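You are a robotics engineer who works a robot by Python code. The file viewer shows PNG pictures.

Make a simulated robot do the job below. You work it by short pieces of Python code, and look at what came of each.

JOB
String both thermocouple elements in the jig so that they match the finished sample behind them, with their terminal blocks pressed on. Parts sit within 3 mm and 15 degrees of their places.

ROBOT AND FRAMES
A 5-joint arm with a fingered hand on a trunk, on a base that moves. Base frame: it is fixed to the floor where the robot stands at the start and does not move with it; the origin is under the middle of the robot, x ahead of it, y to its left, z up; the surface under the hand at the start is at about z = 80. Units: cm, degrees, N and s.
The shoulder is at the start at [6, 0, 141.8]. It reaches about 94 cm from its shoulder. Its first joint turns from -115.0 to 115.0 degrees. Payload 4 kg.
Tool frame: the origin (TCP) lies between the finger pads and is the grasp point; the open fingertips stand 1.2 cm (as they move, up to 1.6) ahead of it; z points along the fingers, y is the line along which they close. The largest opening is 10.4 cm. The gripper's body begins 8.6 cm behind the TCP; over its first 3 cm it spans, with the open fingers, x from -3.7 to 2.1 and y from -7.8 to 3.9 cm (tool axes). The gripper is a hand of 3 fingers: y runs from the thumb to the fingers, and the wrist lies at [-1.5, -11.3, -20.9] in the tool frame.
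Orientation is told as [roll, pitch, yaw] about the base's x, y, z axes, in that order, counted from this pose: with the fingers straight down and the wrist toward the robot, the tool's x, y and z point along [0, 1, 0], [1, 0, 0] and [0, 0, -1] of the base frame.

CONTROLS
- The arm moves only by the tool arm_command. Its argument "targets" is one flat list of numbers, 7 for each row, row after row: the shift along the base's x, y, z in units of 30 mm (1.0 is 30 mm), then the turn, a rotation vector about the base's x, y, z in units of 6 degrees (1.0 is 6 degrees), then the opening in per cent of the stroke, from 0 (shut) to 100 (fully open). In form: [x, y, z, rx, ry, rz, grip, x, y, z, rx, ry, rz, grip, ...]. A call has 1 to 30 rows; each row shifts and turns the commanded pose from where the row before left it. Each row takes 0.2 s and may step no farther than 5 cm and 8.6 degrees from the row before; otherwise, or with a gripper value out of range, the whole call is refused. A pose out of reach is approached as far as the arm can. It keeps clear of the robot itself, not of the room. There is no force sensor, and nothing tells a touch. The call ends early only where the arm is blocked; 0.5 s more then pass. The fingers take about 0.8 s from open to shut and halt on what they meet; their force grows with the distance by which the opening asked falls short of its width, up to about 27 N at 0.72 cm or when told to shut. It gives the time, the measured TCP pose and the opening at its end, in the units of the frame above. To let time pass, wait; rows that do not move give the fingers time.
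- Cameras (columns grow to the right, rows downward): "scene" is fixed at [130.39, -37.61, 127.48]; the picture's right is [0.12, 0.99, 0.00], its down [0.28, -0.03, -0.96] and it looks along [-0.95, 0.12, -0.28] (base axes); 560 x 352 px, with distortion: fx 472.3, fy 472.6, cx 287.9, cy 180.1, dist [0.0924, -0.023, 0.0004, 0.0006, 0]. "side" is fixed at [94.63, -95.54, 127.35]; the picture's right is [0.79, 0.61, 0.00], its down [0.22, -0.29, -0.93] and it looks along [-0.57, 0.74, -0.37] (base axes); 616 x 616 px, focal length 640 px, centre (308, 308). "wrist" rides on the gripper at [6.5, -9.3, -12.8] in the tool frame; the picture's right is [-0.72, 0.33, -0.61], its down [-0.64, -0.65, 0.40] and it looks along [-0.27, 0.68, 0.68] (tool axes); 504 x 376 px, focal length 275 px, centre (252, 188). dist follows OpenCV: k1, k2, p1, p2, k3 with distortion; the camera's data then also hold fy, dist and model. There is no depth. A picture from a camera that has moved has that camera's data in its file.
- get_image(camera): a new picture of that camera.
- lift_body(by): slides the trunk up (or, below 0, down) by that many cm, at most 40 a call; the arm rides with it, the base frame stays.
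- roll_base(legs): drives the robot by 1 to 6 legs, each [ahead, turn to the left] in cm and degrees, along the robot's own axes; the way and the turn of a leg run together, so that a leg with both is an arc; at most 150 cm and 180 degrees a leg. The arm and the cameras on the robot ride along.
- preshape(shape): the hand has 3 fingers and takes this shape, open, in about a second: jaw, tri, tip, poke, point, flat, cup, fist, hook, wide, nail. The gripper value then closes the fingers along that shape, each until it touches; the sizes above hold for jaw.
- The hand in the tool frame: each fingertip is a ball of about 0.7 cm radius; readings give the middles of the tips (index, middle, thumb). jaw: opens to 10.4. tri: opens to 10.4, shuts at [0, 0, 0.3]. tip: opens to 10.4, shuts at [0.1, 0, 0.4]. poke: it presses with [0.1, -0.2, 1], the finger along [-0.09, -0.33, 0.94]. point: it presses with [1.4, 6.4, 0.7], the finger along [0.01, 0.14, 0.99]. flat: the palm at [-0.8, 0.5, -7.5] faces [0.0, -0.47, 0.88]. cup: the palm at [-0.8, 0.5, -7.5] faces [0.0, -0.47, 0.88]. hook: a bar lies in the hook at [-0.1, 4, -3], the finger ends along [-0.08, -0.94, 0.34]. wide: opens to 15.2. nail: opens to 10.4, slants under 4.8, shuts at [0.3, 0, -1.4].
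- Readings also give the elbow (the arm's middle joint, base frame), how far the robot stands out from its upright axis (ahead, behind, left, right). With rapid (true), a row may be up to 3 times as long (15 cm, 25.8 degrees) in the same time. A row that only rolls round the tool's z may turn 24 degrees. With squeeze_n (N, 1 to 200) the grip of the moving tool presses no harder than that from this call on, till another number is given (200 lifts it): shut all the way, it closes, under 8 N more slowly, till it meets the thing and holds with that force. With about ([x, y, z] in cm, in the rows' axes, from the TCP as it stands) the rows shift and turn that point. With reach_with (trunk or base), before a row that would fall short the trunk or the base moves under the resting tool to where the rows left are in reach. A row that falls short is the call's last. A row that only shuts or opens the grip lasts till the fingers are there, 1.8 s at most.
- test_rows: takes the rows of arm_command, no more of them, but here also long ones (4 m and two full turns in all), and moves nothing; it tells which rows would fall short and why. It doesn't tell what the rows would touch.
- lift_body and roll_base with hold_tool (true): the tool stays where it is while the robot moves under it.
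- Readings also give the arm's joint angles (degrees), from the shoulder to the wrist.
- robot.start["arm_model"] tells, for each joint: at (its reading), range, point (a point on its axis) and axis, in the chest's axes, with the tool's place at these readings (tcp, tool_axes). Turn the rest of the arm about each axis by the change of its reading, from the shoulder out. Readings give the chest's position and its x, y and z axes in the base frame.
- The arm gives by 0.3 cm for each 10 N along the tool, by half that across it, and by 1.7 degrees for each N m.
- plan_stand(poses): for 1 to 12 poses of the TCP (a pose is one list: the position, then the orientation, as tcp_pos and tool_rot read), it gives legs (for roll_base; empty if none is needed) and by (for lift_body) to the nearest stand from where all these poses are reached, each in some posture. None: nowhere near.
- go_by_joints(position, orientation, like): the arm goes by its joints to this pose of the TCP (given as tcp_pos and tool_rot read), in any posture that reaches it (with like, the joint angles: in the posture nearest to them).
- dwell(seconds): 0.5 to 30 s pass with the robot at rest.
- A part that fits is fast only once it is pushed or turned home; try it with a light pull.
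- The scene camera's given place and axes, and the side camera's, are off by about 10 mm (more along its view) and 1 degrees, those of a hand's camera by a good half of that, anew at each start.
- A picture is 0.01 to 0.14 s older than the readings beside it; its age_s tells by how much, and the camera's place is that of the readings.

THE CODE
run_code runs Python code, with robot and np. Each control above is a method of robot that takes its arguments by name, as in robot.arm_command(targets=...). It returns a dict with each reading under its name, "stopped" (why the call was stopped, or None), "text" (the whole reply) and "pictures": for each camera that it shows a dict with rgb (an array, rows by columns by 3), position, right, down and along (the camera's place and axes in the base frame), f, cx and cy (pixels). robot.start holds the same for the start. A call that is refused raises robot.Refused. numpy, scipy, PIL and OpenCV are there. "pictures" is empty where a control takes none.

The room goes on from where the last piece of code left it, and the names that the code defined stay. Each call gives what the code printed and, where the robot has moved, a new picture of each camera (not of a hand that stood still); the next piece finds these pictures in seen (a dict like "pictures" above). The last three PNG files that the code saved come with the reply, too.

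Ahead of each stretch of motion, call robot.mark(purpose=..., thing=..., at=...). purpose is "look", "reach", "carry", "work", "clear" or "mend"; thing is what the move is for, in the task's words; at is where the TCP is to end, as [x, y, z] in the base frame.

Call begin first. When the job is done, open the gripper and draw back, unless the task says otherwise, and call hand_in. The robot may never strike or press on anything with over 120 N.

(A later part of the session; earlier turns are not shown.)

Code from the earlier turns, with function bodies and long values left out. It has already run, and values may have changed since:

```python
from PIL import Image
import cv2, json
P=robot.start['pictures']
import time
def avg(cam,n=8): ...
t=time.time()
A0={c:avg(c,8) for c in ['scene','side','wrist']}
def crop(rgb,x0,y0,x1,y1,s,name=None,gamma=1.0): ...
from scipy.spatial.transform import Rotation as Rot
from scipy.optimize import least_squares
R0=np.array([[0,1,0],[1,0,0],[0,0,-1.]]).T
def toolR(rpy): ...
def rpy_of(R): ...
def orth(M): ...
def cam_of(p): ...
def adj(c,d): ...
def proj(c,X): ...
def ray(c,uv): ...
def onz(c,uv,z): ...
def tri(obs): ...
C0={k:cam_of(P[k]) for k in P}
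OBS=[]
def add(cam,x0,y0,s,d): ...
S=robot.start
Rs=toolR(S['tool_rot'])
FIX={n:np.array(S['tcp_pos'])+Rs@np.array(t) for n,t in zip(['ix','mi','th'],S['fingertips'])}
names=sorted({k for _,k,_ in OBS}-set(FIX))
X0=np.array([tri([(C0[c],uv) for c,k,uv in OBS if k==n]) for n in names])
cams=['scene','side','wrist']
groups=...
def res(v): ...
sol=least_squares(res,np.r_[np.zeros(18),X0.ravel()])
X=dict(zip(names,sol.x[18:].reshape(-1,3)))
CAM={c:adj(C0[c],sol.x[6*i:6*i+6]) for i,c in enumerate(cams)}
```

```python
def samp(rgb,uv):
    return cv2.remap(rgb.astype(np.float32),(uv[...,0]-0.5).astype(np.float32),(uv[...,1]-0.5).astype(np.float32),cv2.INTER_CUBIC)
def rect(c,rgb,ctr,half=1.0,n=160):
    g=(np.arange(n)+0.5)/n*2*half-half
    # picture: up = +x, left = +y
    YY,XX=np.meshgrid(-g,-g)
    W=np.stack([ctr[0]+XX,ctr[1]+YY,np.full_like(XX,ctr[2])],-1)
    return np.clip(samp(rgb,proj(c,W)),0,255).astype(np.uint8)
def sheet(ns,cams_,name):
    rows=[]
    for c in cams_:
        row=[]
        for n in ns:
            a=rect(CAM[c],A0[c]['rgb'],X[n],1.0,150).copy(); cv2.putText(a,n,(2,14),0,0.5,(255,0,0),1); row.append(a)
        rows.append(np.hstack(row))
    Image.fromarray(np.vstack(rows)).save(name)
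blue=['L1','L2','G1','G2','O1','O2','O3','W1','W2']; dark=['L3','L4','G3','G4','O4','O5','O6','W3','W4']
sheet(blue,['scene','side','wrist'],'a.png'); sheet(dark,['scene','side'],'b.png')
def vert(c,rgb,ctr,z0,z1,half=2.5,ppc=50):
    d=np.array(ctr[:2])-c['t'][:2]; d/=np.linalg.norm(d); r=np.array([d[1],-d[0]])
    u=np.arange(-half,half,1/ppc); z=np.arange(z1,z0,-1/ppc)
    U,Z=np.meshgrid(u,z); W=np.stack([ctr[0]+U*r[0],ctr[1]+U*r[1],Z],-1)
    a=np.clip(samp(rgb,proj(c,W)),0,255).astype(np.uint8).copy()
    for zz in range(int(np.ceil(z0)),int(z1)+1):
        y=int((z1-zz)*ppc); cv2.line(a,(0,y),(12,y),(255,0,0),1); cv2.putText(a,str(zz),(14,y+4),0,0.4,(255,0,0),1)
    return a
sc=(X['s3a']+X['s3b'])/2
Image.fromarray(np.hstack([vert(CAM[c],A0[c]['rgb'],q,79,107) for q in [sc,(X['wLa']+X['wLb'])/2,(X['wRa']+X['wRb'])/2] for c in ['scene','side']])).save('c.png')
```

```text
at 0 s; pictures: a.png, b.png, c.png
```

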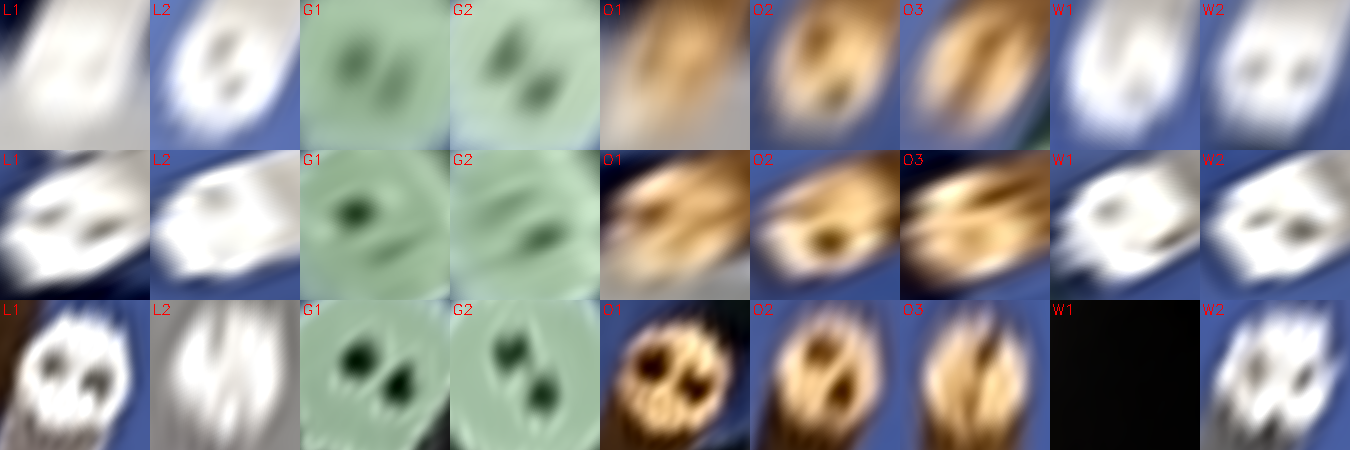

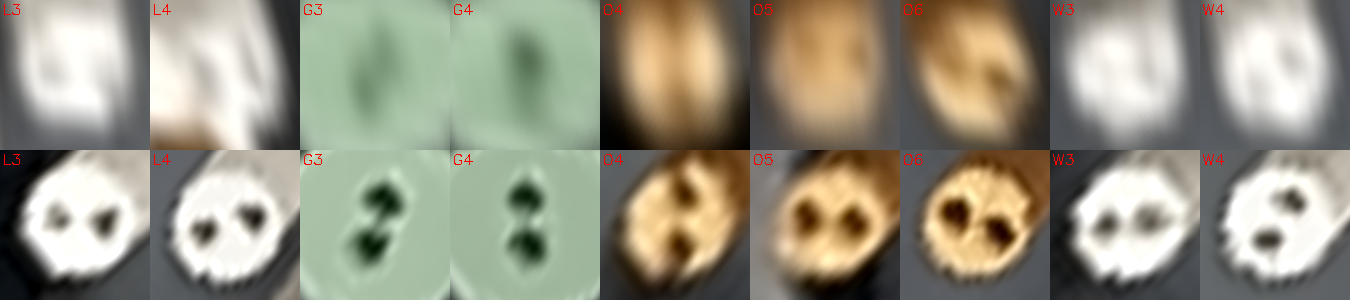

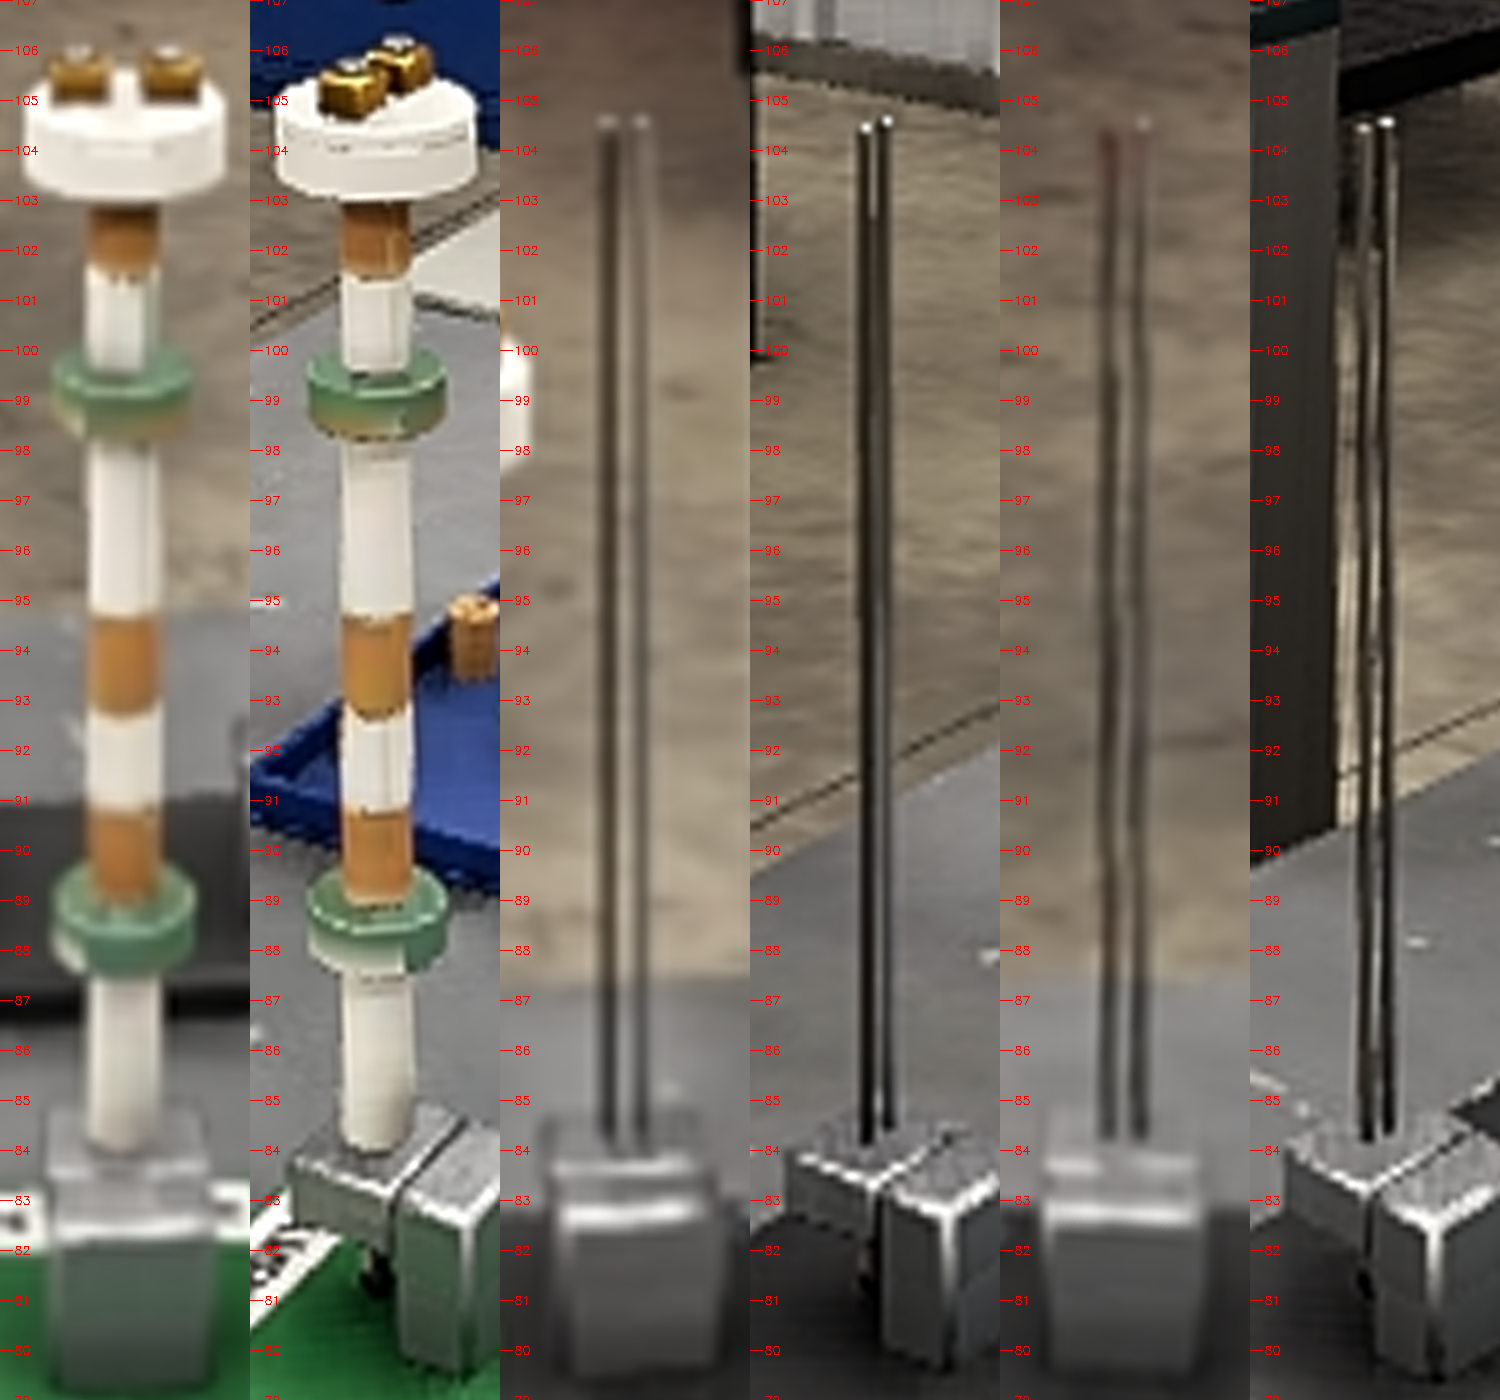

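```python
print('table edge side',[onz(CAM['side'],uv,80.0) for uv in [(0,464),(130,400),(250,341),(398,284)]])
print('table edge scene',[onz(CAM['scene'],uv,80.0) for uv in [(25,267),(200,258),(400,248),(483,245),(0,295),(560,303),(556,243)]])
print('far edge',[onz(CAM['side'],uv,80.0) for uv in [(616,505),(520,616),(616,333)]])
print('cart',onz(CAM['side'],(90,350),0),onz(CAM['scene'],(453,243),0),'black table',onz(CAM['scene'],(500,232),0),onz(CAM['side'],(295,261),0),'blue cab',onz(CAM['side'],(372,250),0),onz(CAM['side'],(440,262),0),'shelf',onz(CAM['scene'],(0,245),0),onz(CAM['scene'],(140,130),0))
# plan view at z=80
def plan(c,rgb,z,x0,x1,y0,y1,ppc):
    xs=np.arange(x1,x0,-1/ppc); ys=np.arange(y1,y0,-1/ppc)
    YY,XX=np.meshgrid(ys,xs); W=np.stack([XX,YY,np.full_like(XX,z)],-1)
    a=np.clip(samp(rgb,proj(c,W)),0,255).astype(np.uint8); a[((W-c['t'])@c['R'][:,2])<1]=0
    return a
Image.fromarray(np.vstack([plan(CAM[c],A0[c]['rgb'],80,0,100,-100,100,5) for c in ['side','wrist']])).save('a.png')
crop(A0['wrist']['rgb'],0,0,300,200,4,'b.png',0.7)
for p in [[[42,-25.5,107],[0,0,a]] for a in (-60,-45,-30,0,30,45,60,75,90)]:
    try:
        r=robot.plan_stand(poses=[p[0]+p[1]]); print(p,r['text'])
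    except Exception as e: print(p,e)
```

```text
table edge side [array([ 23.214, -65.518,  80.   ]), array([ 23.013, -45.68 ,  80.   ]), array([ 22.769, -19.452,  80.   ]), array([28.11 , 23.047, 80.   ])]
table edge scene [array([ 24.345, -84.527,  80.   ]), array([ 25.556, -46.247,  80.   ]), array([26.083,  2.095, 80.   ]), array([26.594, 22.758, 80.   ]), array([ 36.729, -84.229,  80.   ]), array([53.671, 23.121, 80.   ]), array([27.28 , 40.765, 80.   ])]
far edge [array([ 85.554, -28.148,  80.   ]), array([ 82.656, -49.448,  80.   ]), array([73.38, 22.71, 80.  ])]
cart [-154.713   58.593    0.   ] [-150.892  105.492    0.   ] black table [-165.675  146.18     0.   ] [-166.753  227.866    0.   ] blue cab [-139.266  281.439    0.   ] [-87.009 283.59    0.   ] shelf [-188.931 -192.81    -0.   ] [-640.267 -183.665    0.   ]
[[42, -25.5, 107], [0, 0, -60]] legs: None
by: None
[[42, -25.5, 107], [0, 0, -45]] legs: [[0.0, -90.0], [-7.5, 0.0], [0.0, 90.0]]
by: 0.0
[[42, -25.5, 107], [0, 0, -30]] legs: [[0.0, -90.0], [7.5, 0.0], [0.0, 90.0]]
by: 0.0
[[42, -25.5, 107], [0, 0, 0]] legs: None
by: None
[[42, -25.5, 107], [0, 0, 30]] legs: None
by: None
[[42, -25.5, 107], [0, 0, 45]] legs: None
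by: None
[[42, -25.5, 107], [0, 0, 60]] legs: None
by: None
[[42, -25.5, 107], [0, 0, 75]] legs: None
by: None
[[42, -25.5, 107], [0, 0, 90]] legs: None
by: None
at 0 s; pictures: scene, wrist, side, a.png, b.png
```

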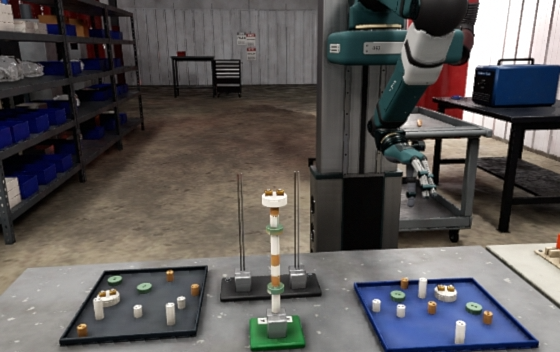

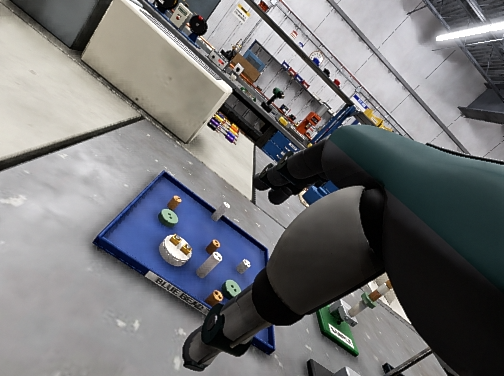

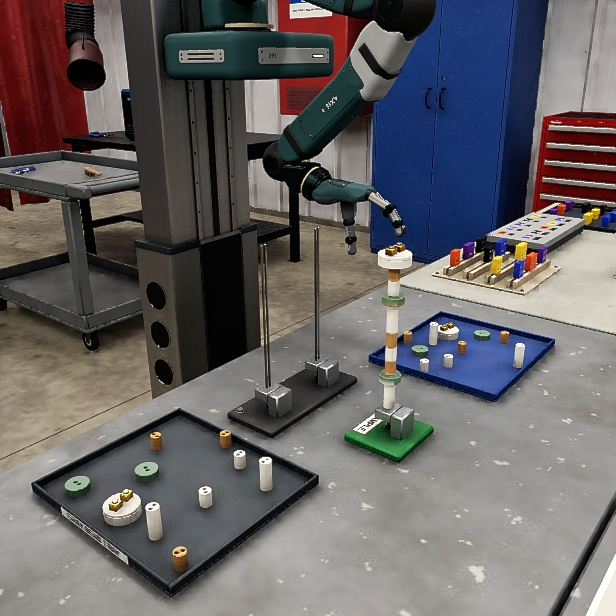

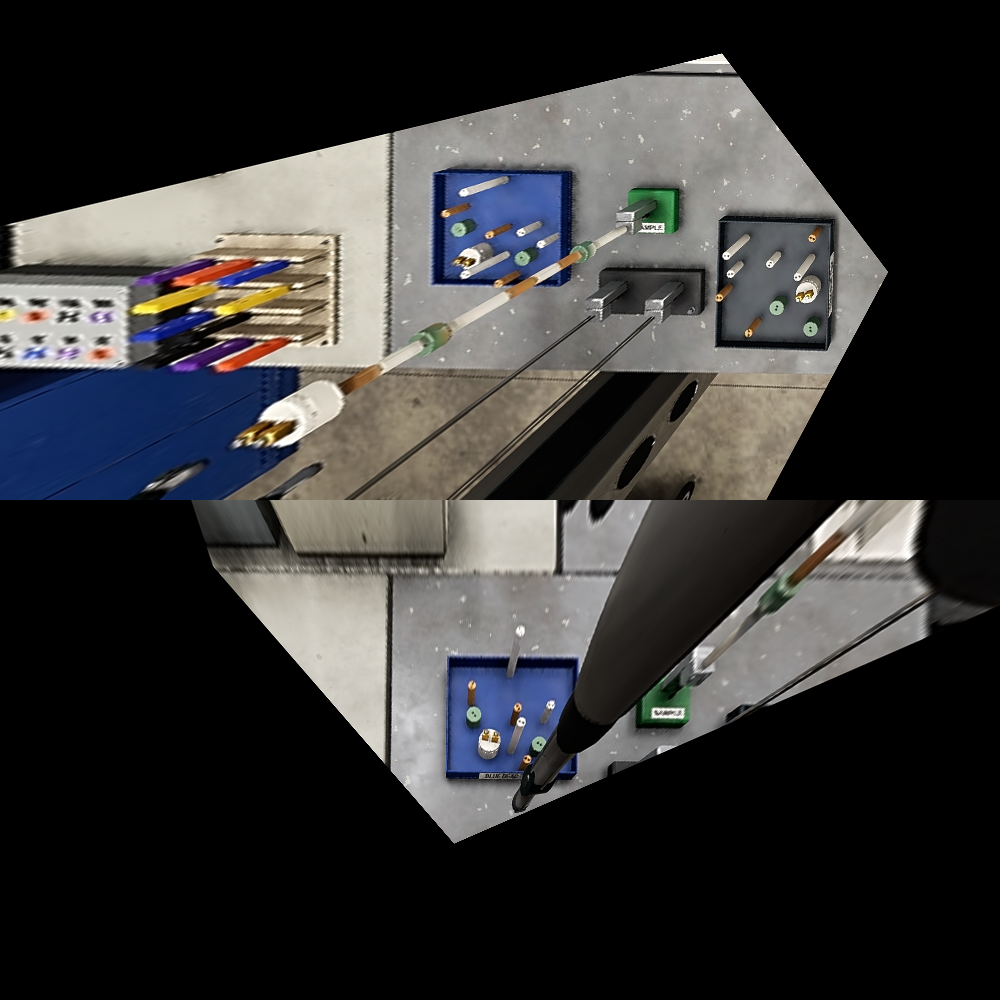

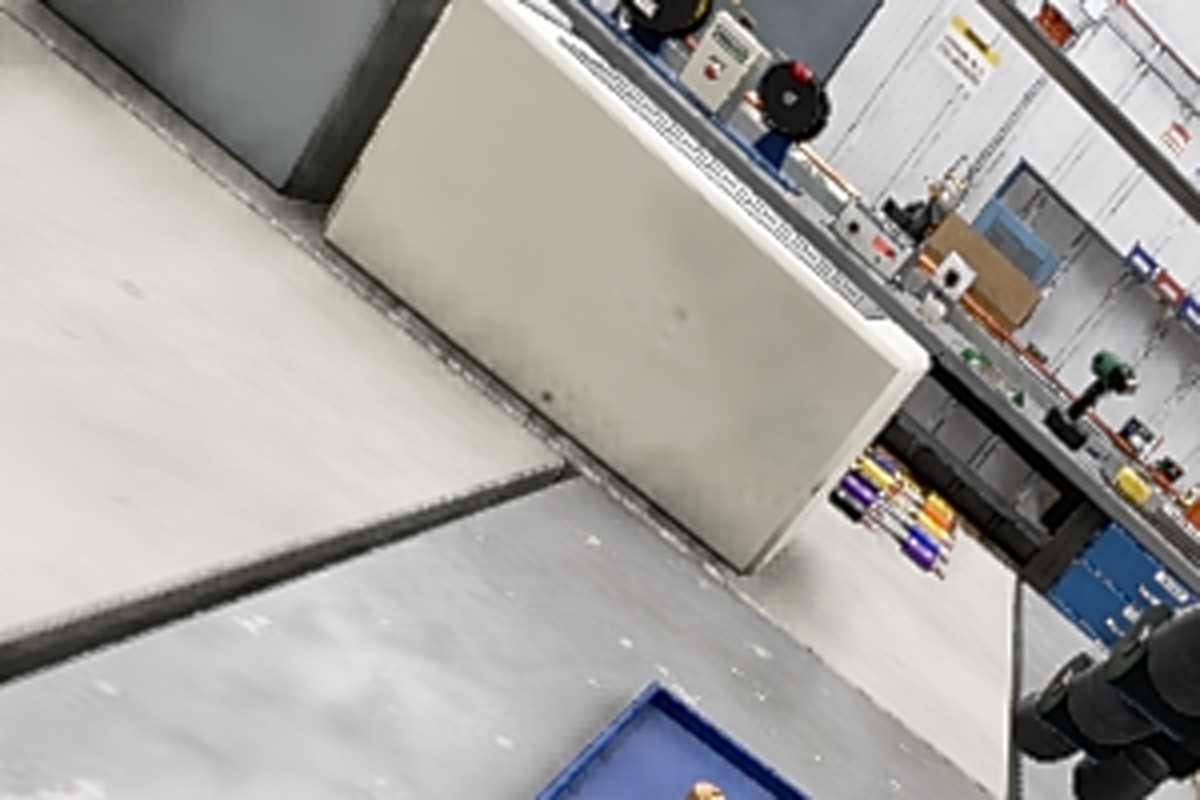

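```python
def ps(p,show=True):
    try:
        r=robot.plan_stand(poses=p)
    except Exception as e:
        print(p,e); return
    if r.get('legs') is None: 
        if show: print(p,None)
        return None
    x=np.array(robot.start['robot x, y, heading'],float)*0
    for a,t in r['legs']:
        h=np.radians(x[2]); x[0]+=a*np.cos(h); x[1]+=a*np.sin(h); x[2]+=t
    if show: print(p,r['legs'],r['by'],'->',x)
    return x
for x in (70,80,85,88,92,96,100,105,110,120):
    ps([[x,1.5,90,0,0,0]])
for a in (-150,-130,-120,120,130,150):
    ps([[6+50*np.cos(np.radians(a))-1.5*np.sin(np.radians(a)),50*np.sin(np.radians(a))+1.5*np.cos(np.radians(a)),90,0,0,a]])
```

```text
[[70, 1.5, 90, 0, 0, 0]] [] -20.0 -> [ 0.  0. -0.]
[[80, 1.5, 90, 0, 0, 0]] [] -30.0 -> [ 0.  0. -0.]
[[85, 1.5, 90, 0, 0, 0]] None
[[88, 1.5, 90, 0, 0, 0]] None
[[92, 1.5, 90, 0, 0, 0]] None
[[96, 1.5, 90, 0, 0, 0]] None
[[100, 1.5, 90, 0, 0, 0]] None
[[105, 1.5, 90, 0, 0, 0]] None
[[110, 1.5, 90, 0, 0, 0]] None
[[120, 1.5, 90, 0, 0, 0]] None
[[np.float64(-36.55127018922194), np.float64(-26.299038105676654), 90, 0, 0, -150]] None
[[np.float64(-24.990313819648502), np.float64(-39.266403570478715), 90, 0, 0, -130]] [[0.0, 45.0], [-10.61, 0.0], [0.0, -75.0]] 0.0 -> [ -7.502  -7.502 -30.   ]
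[[np.float64(-17.70096189432333), np.float64(-44.05127018922194), 90, 0, 0, -120]] [[0.0, -15.0]] 0.0 -> [  0.   0. -15.]
[[np.float64(-20.299038105676647), np.float64(42.55127018922194), 90, 0, 0, 120]] [[0.0, 15.0]] 0.0 -> [ 0.  0. 15.]
[[np.float64(-27.28844714900544), np.float64(37.33804074141909), 90, 0, 0, 130]] [[0.0, -45.0], [-10.61, 0.0], [0.0, 75.0]] 0.0 -> [-7.502  7.502 30.   ]
[[np.float64(-38.05127018922194), np.float64(23.70096189432334), 90, 0, 0, 150]] None
at 0 s; pictures: scene, wrist, side
```

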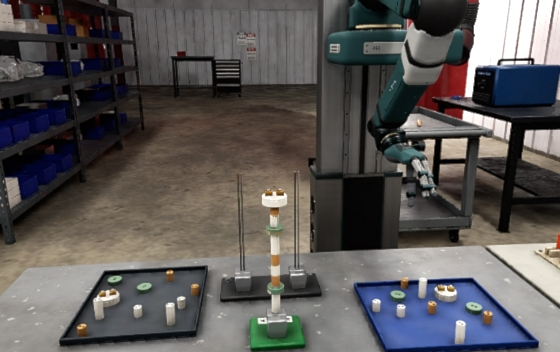

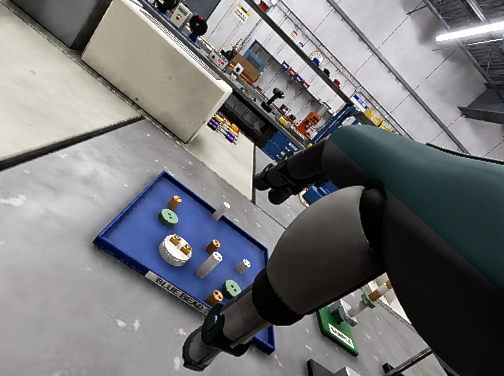

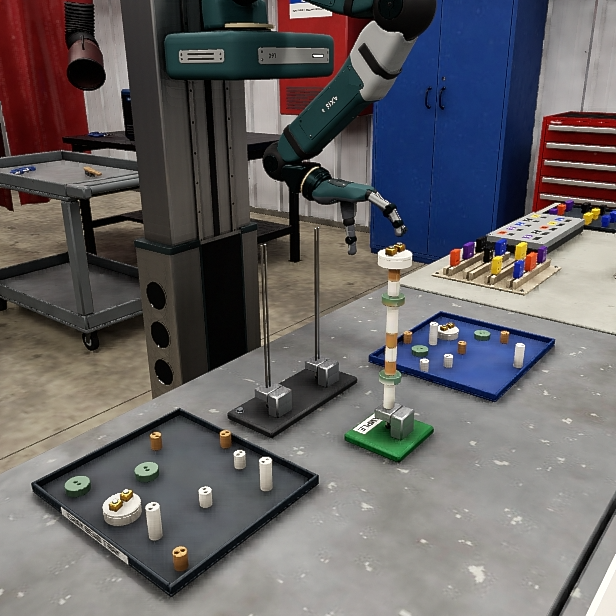

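```python
def pose_at(Sxy,a,r,z):
    a_=np.radians(a); return [float(Sxy[0]+r*np.cos(a_)-1.5*np.sin(a_)),float(Sxy[1]+r*np.sin(a_)+1.5*np.cos(a_)),z,0,0,float((a+180)%360-180)]
def probe(x,y,h):
    Sx=np.array([x+6*np.cos(np.radians(h)),y+6*np.sin(np.radians(h))])
    return ps([pose_at(Sx,h+106,55,110),pose_at(Sx,h-106,55,110),pose_at(Sx,h,55,110)],False)
t=time.time()
for x in (7.5,0,-7.5,-15):
    for h in (0,15,30,45,-30,90):
        print(x,h,probe(x,0,h))
for y in (-30,-22.5,-15,15,22.5,30):
    for h in (0,30): print('y',y,h,probe(0,y,h))
print(time.time()-t)
```

```text
7.5 0 None
7.5 15 None
7.5 30 None
7.5 45 None
7.5 -30 None
7.5 90 None
0 0 [ 0.  0. -0.]
0 15 [ 0.  0. 15.]
0 30 [ 0.  0. 30.]
0 45 None
0 -30 [  0.   0. -30.]
0 90 [ 0.  0. 90.]
-7.5 0 [-7.5  0.   0. ]
-7.5 15 [-7.5  0.  15. ]
-7.5 30 [-7.5  0.  30. ]
-7.5 45 None
-7.5 -30 [ -7.5   0.  -30. ]
-7.5 90 None
-15 0 [-15.   0.   0.]
-15 15 [-15.   0.  15.]
-15 30 [-15.   0.  30.]
-15 45 None
-15 -30 [-15.   0. -30.]
-15 90 None
y -30 0 [  0. -30.   0.]
y -30 30 [  0. -30.  30.]
y -22.5 0 [  0.  -22.5   0. ]
y -22.5 30 [  0.  -22.5  30. ]
y -15 0 [  0. -15.   0.]
y -15 30 [  0. -15.  30.]
y 15 0 None
y 15 30 None
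y 22.5 0 [-0.  22.5  0. ]
y 22.5 30 [-0.  22.5 30. ]
y 30 0 [-0. 30.  0.]
y 30 30 [-0. 30. 30.]
11.41959834098816
at 0 s; pictures: scene, wrist, side
```

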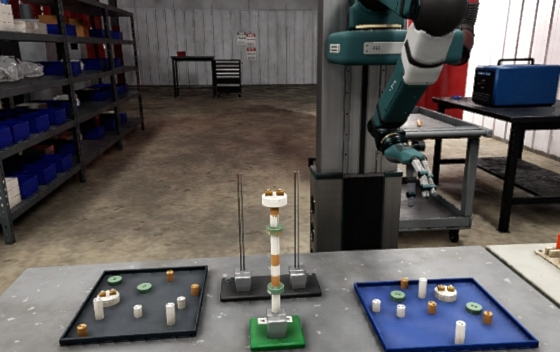

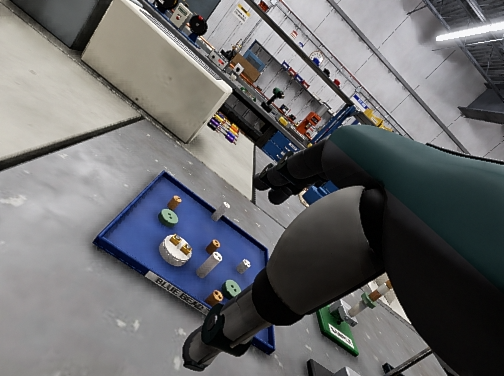

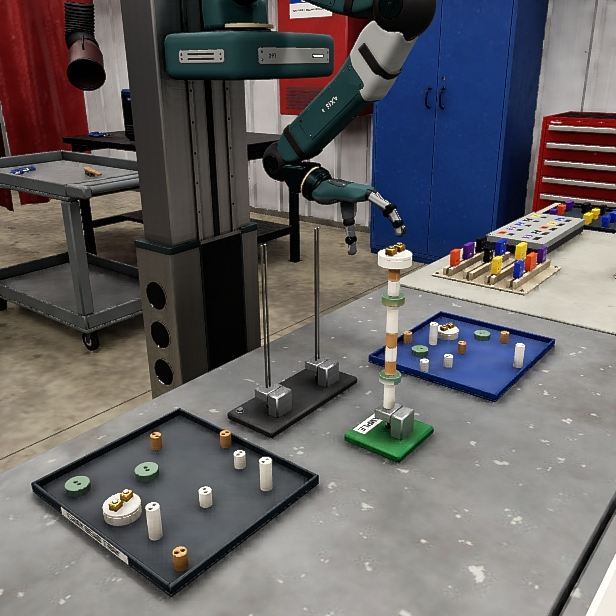

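```python
for x in (22.5,15,7.5,0,-7.5):
    print(x,[ (y,''.join('Y' if probe(x,y,h) is not None else '-' for h in (0,30,-30))) for y in (-37.5,-30,-22.5,-15,-7.5,0,7.5,15,22.5,30,37.5)])
for h in (60,-60,-90,120,135,180): print(h,probe(0,0,h))
```

```text
22.5 [(-37.5, '---'), (-30, '---'), (-22.5, '---'), (-15, '---'), (-7.5, '---'), (0, '---'), (7.5, '---'), (15, '---'), (22.5, '---'), (30, '---'), (37.5, '---')]
15 [(-37.5, 'YYY'), (-30, 'YYY'), (-22.5, 'YYY'), (-15, 'YYY'), (-7.5, '---'), (0, '---'), (7.5, '---'), (15, '---'), (22.5, '---'), (30, '---'), (37.5, '---')]
7.5 [(-37.5, 'YYY'), (-30, 'YYY'), (-22.5, 'YYY'), (-15, 'YYY'), (-7.5, 'YYY'), (0, '---'), (7.5, '---'), (15, '---'), (22.5, '---'), (30, '---'), (37.5, '---')]
0 [(-37.5, 'YYY'), (-30, 'YYY'), (-22.5, 'YYY'), (-15, 'YYY'), (-7.5, 'YYY'), (0, 'YYY'), (7.5, 'YYY'), (15, '---'), (22.5, 'YYY'), (30, 'YYY'), (37.5, 'YYY')]
-7.5 [(-37.5, 'YYY'), (-30, 'YYY'), (-22.5, 'YYY'), (-15, 'YYY'), (-7.5, 'YYY'), (0, 'YYY'), (7.5, 'YYY'), (15, 'YYY'), (22.5, 'YYY'), (30, 'YYY'), (37.5, 'YYY')]
60 [ 0.  0. 60.]
-60 [  0.   0. -60.]
-90 None
120 None
135 None
180 None
at 0 s; pictures: scene, wrist, side
```

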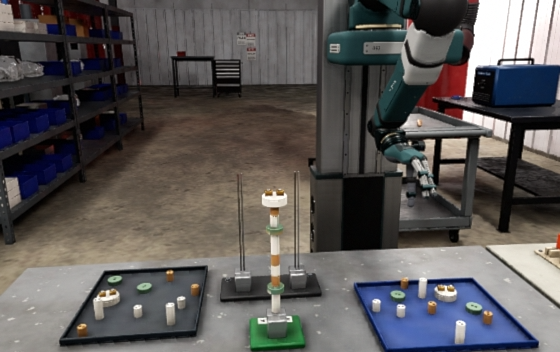

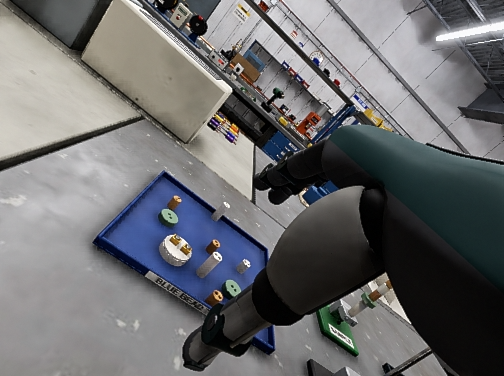

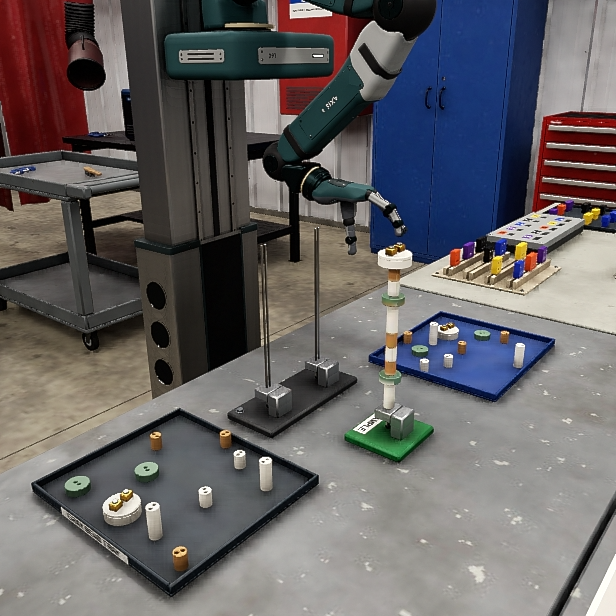

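```python
X['B1']=(X['s1a']+X['s1b'])/2; X['B2']=(X['s2a']+X['s2b'])/2
WIRE={'l':(X['wLa']+X['wLb'])/2,'r':(X['wRa']+X['wRb'])/2}
HY=dict(L1=69,L2=10,G1=57,G2=36,O1=62,O2=29,O3=165,W1=45,W2=78,B1=77,L3=84,L4=108,G3=163,G4=2,O4=176,O5=83,O6=66,W3=100,W4=150,B2=101)
TRAY={'l':['L1','L2','G1','G2','O1','O2','O3','W1','W2','B1'],'r':['L3','L4','G3','G4','O4','O5','O6','W3','W4','B2']}
SEQ='LGOWOLGWOB'; WYAW=89.0; LANE=-7.0
def wrap(a,m=360): return (a+m/2)%m-m/2
def az(Sxy,p):
    d=np.asarray(p)[:2]-Sxy; r=np.linalg.norm(d,axis=-1)
    return np.degrees(np.arctan2(d[...,1],d[...,0])-np.arcsin(1.5/r)),r
YS=np.arange(-110,60.1,1.0); HS=np.array([90,80,70,60,45,30,0,-30,-45,-60,-70,-80,-90.])
HH,YY=np.meshgrid(HS,YS,indexing='ij')
SS=np.stack([LANE+6*np.cos(np.radians(HH)),YY+6*np.sin(np.radians(HH))],-1)
TC=np.abs(HS[:,None]-HS[None])/40+1.5*(HS[:,None]!=HS[None])
DC=np.abs(YS[:,None]-YS[None])/22+2.0*(YS[:,None]!=YS[None])
def spread(c):
    t=(c[:,None,:]+TC[:,:,None]).min(0)
    out=t.copy()
    for k in (0,len(HS)-1):
        d=(t[k][:,None]+DC).min(0); out=np.minimum(out,d[None]+TC[k][:,None])
    return out
def mcost(a,b):
    c=TC[a[0],b[0]] if a[1]==b[1] else 1e9
    for k in (0,len(HS)-1): c=min(c,TC[a[0],k]+DC[a[1],b[1]]+TC[k,b[0]])
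    return c
def feas(p,rmax):
    a,r=az(SS,p); ok=(r<rmax)&(r>38)&(np.abs(wrap(a-HH))<106)
    return a,np.where(ok,np.maximum(0,r-66)*0.15,1e6)
def solve(done,c0,first=None,beam=250):
    PK={n:feas(X[n],74.5) for e in TRAY for n in TRAY[e]}; PL={e:feas(WIRE[e],76) for e in 'lr'}
    bins=np.arange(-75,75.1,1.0)
    layer={(frozenset(done['l']),frozenset(done['r'])):(c0,None)}; hist=[]
    for step in range(20-len(done['l'])-len(done['r'])):
        new={}
        for st,(c,_) in layer.items():
            cs=spread(c)
            for ei,e in enumerate('lr'):
                if len(st[ei])==10: continue
                for n in TRAY[e]:
                    if n in st[ei] or n[0]!=SEQ[len(st[ei])]: continue
                    if step==0 and first and n!=first: continue
                    c2=placecost(cs,n,e,PK,PL)
                    ns=list(st); ns[ei]=st[ei]|{n}; ns=tuple(ns)
                    if ns in new: new[ns][1].append((st,n,e)); new[ns]=(np.minimum(new[ns][0],c2),new[ns][1])
                    else: new[ns]=(c2,[(st,n,e)])
        keys=sorted(new,key=lambda k:new[k][0].min())[:beam]
        hist.append(layer); layer={k:new[k] for k in keys}
    st=min(layer,key=lambda k:layer[k][0].min()); c=layer[st][0]; idx=np.unravel_index(c.argmin(),c.shape); tot=c.min(); out=[]
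    for prev in hist[::-1]:
        best=None
        for pst,n,e in layer[st][1]:
            cs=spread(prev[pst][0]); I,J,M=pairs(n,e,PK,PL); j=np.ravel_multi_index(idx,HH.shape); m=J==j
            if not m.any(): continue
            v=cs.ravel()[I[m]]+M[m]; k=v.argmin()
            if best is None or v[k]<best[0]: best=(v[k],pst,n,e,np.unravel_index(I[m][k],HH.shape))
        _,pst,n,e,pi=best
        out.append((n,e,(YS[pi[1]],HS[pi[0]],round(PK[n][0][pi])),(YS[idx[1]],HS[idx[0]],round(PL[e][0][idx]))))
        c=prev[pst][0]; mc=np.minimum(np.where(np.arange(len(YS))[None]==pi[1],TC[:,pi[0]][:,None],1e9),np.minimum(*[TC[:,k][:,None]+DC[:,pi[1]][None]+TC[k,pi[0]] for k in (0,len(HS)-1)]))
        idx=np.unravel_index((c+mc).argmin(),c.shape); st=pst; layer=prev
    return tot,out[::-1]
PAIR={}
def pairs(n,e,PK,PL):
    key=(n,e,round(HY[n]))
    if key not in PAIR:
        a1,c1=PK[n]; a2,c2=PL[e]; i=np.flatnonzero(c1<1e5); j=np.flatnonzero(c2<1e5)
        err=np.abs(wrap(HY[n]+a2.ravel()[j][None]-a1.ravel()[i][:,None]-WYAW,180))
        ii,jj=np.nonzero(err<0.7); I,J=i[ii],j[jj]
        h1,y1=np.unravel_index(I,HH.shape); h2,y2=np.unravel_index(J,HH.shape)
        M=np.minimum(np.where(y1==y2,TC[h1,h2],1e9),np.minimum(*[TC[h1,k]+DC[y1,y2]+TC[k,h2] for k in (0,len(HS)-1)]))+c1.ravel()[I]+c2.ravel()[J]
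        o=np.argsort(J,kind='stable'); PAIR[key]=(I[o],J[o],M[o])
    return PAIR[key]
def placecost(cs,n,e,PK,PL):
    I,J,M=pairs(n,e,PK,PL); out=np.full(HH.size,1e6)
    if len(I):
        u,s=np.unique(J,return_index=True); out[u]=np.minimum.reduceat(cs.ravel()[I]+M,s)
    return out.reshape(HH.shape)
c0=np.full(HH.shape,1e6); c0[6,np.argmin(abs(YS))]=0
t=time.time(); tot,pl=solve({'l':[],'r':[]},c0,beam=120); print(time.time()-t,tot)
for p in pl: print(p[0],p[1],[float(v) for v in p[2]],[float(v) for v in p[3]])
```

```text
1.9708926677703857 134.47734559696295
L1 l [0.0, 0.0, -4.0] [-35.0, -90.0, 16.0]
L4 r [-35.0, -90.0, -22.0] [11.0, -90.0, -42.0]
G1 l [31.0, -90.0, -31.0] [-22.0, -90.0, 1.0]
G4 r [-22.0, -90.0, -41.0] [-81.0, -60.0, 46.0]
O4 r [-81.0, -60.0, 39.0] [21.0, -90.0, -48.0]
O1 l [21.0, -90.0, -21.0] [-26.0, -90.0, 6.0]
W3 r [-26.0, -90.0, -18.0] [-5.0, -90.0, -29.0]
W2 l [-5.0, -90.0, 1.0] [-31.0, -90.0, 11.0]
O6 r [-31.0, 0.0, -32.0] [-31.0, 0.0, -9.0]
L3 r [-31.0, 0.0, -20.0] [-31.0, 90.0, -15.0]
O3 l [-31.0, 90.0, 24.0] [26.0, 45.0, -52.0]
L2 l [26.0, 45.0, -27.0] [-90.0, 45.0, 52.0]
G3 r [-90.0, 90.0, 29.0] [3.0, 60.0, -46.0]
G2 l [3.0, 90.0, -5.0] [-88.0, 90.0, 48.0]
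W4 r [-88.0, 90.0, 24.0] [-9.0, 60.0, -37.0]
O5 r [-9.0, 60.0, -43.0] [-9.0, 60.0, -37.0]
W1 l [-9.0, 90.0, -10.0] [-66.0, 90.0, 34.0]
O2 l [7.0, 90.0, -15.0] [-82.0, 90.0, 45.0]
B2 r [-82.0, 90.0, 14.0] [-45.0, 90.0, 1.0]
B1 l [-45.0, 90.0, 35.0] [-86.0, 90.0, 47.0]
at 0 s; pictures: none, as the robot has not moved
```

```python
AX=np.array([0,0.6018,0.7987]); AX/=np.linalg.norm(AX)
class St: pass
st=St(); st.r=robot.start; st.log=[]
def shoulder(r): 
    return (np.array(r['chest position'])+6*np.array(r['chest axes'][0]))[:2]
def orient(Sxy,p,beta=0,rho=0):
    d=np.asarray(p)[:2]-Sxy; lat=1.5*np.cos(np.radians(rho))+3.55*np.sin(np.radians(rho))
    a=np.arctan2(d[1],d[0])-np.arcsin(lat/np.linalg.norm(d))
    return Rot.from_euler('z',a).as_matrix()@Rot.from_euler('y',-beta,degrees=True).as_matrix()@R0@Rot.from_rotvec(AX*np.radians(rho)).as_matrix()
def sync(r):
    st.r=r; st.S=shoulder(r); st.p=np.array(r['tcp_pos'],float)
sync(robot.start); st.beta=28.2; st.rho=3.23; st.g=100.
print(rpy_of(orient(st.S,st.p,28.2,3.23)),rpy_of(orient(st.S,st.p,28.2,-3.23)),robot.start['tool_rot'])
def path(wps,step=3.0,blend=4.0,minrows=1):
    pts=[st.p]+[np.array(w,float) for w in wps]
    dense=[pts[0]]
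    for i in range(1,len(pts)-1):
        a,b,c=pts[i-1:i+2]; la,lc=np.linalg.norm(b-a),np.linalg.norm(c-b)
        k=min(blend,la/2,lc/2)
        if k<1e-3: dense.append(b); continue
        u=b+(a-b)/la*k; v=b+(c-b)/lc*k
        for t in np.linspace(0,1,12): dense.append((1-t)**2*u+2*t*(1-t)*b+t*t*v)
    dense.append(pts[-1]); dense=np.array(dense)
    s=np.r_[0,np.cumsum(np.linalg.norm(np.diff(dense,axis=0),axis=1))]; L=s[-1]
    n=max(minrows,int(np.ceil(L/step))+(2 if L>2*step else 0))
    w=np.ones(n)
    if n>=4: w[0]=0.45;w[-1]=0.3;w[-2]=0.7;w[1]=min(w[1],0.85)
    f=np.cumsum(w)/w.sum()
    return np.stack([np.interp(f*L,s,dense[:,k]) for k in range(3)],1),f
def make(wps,g=None,beta=0,rho=0,gfrac=1.0,**kw):
    ps_,f=path(wps,**kw); g=st.g if g is None else g
    rows=[];p0=st.p;Ra=orient(st.S,p0,st.beta,st.rho)
    for p,t in zip(ps_,f):
        Rb=orient(st.S,p,st.beta+(beta-st.beta)*t,st.rho+(rho-st.rho)*t)
        rows.append(list((p-p0)/3)+list(np.degrees(Rot.from_matrix(Rb@Ra.T).as_rotvec())/6)+[st.g+(g-st.g)*min(1,t/gfrac)])
        p0,Ra=p,Rb
    return np.array(rows),ps_[-1],g
def brief(r):
    print('t',r['clock'],'tcp',r['tcp_pos'],'cmd',st.p,'rot',r['tool_rot'],'gap',r['finger_gap'],'base',r['robot x, y, heading'],'chest',r['chest position'],'J',r['joint angles'],'STOPPED '+str(r['stopped']) if r['stopped'] else '')
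def move(wps,g=None,beta=0,rho=0,test=False,sq=None,**kw):
    rows,p,g=make(wps,g,beta,rho,**kw); assert len(rows)<=30,len(rows)
    flat=[float(v) for v in rows.ravel()]
    if test:
        print(len(rows),robot.test_rows(targets=flat)['text']); return
    r=robot.arm_command(targets=flat,**({'squeeze_n':sq} if sq else {}))
    st.r=r; st.p=p; st.g=g; st.beta=beta; st.rho=rho; st.log.append(r['text']); brief(r)
    if r['stopped']: raise RuntimeError(r['text'])
    return r
move([[X['L1'][0],X['L1'][1],92]],g=32,test=True,minrows=8)
```

```text
[  3.325 -28.125  -0.696] [ -3.325 -28.125   5.961] [3.3, -28.2, -0.7]
8 every row is in reach
fingertips at the last pose, as now bent (base frame): [[55.3, -1.8, 91.8], [55.3, -3.5, 91.7], [43.6, -1.5, 91.9]]
at 0 s; pictures: scene, wrist, side
```

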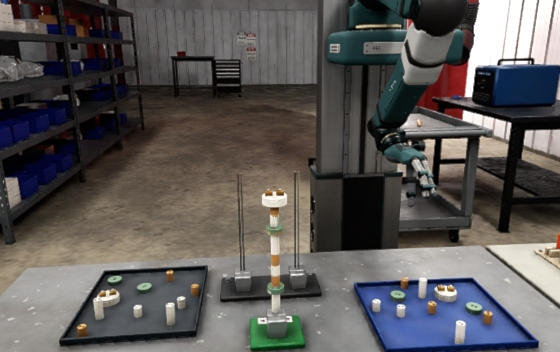

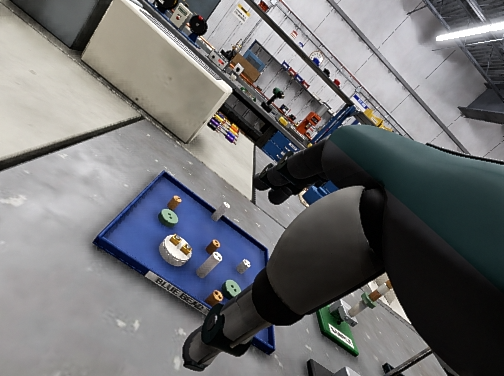

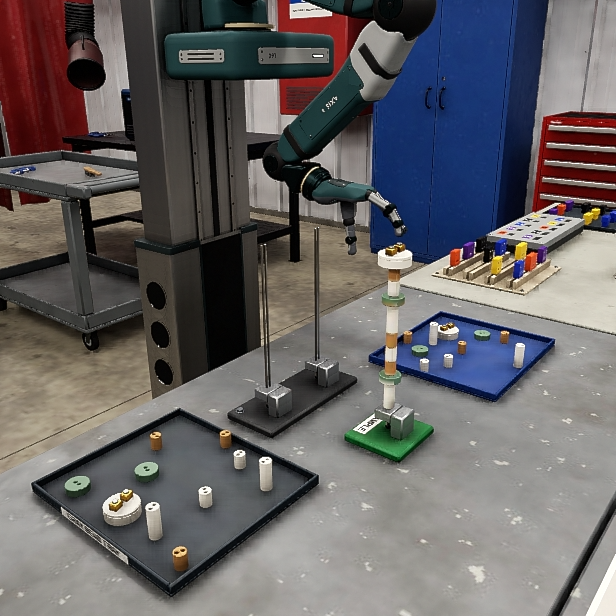

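```python
SHOTS={}
def shoot(name,cams_=('scene','side','wrist'),n=3):
    d={c:avg(c,n) for c in cams_}; d['r']=st.r; d['cmd']=st.p.copy(); d['Rcmd']=orient(st.S,st.p,st.beta,st.rho); SHOTS[name]=d; return d
SHOTS['start']=dict(A0,r=robot.start)
robot.mark(purpose='reach',thing='long white bead (blue tray)',at=[49.5,-1.9,83.6])
r=move([[X['L1'][0]-1,X['L1'][1],92],[X['L1'][0],X['L1'][1],89]],g=32,minrows=8)
print(r['text'])
d=shoot('L1h')
crop(d['wrist']['rgb'],0,0,504,376,3,'a.png')
```

```text
t 2.3 tcp [49.42, -1.86, 88.97] cmd [49.46 -1.91 89.  ] rot [0.1, 0.1, -4.6] gap 3.33 base [0.16, 0.24, -0.1] chest [0.09, 0.07, 141.85] J [4.5, 77.3, 0.0, 111.6, 0.0, -45.8, 0.1] 
clock: 2.3
tcp_pos: [49.42, -1.86, 88.97]
tool_rot: [0.1, 0.1, -4.6]
finger_gap: 3.33
shape: jaw
fingertips: [[0.55, 2.1, 0.33], [-1.11, 2.36, 0.3], [0.13, -2.09, 0.21]]
joint angles: [4.5, 77.3, 0.0, 111.6, 0.0, -45.8, 0.1]
elbow: [39.95, -2.75, 145.75]
joints allow a turn about the tool's z of: [0.0, 0.0]
trunk travel left (down, up): [-93.1, 5.9]
robot x, y, heading: [0.16, 0.24, -0.1]
stands out: [55.5, 28.6, 32.6, 32.6]
chest position: [0.09, 0.07, 141.85]
chest axes: [[1.0, 0.0, -0.0001], [0.0, 1.0, -0.0001], [0.0001, 0.0001, 1.0]]
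at 2 s; pictures: scene, wrist, side, a.png
```

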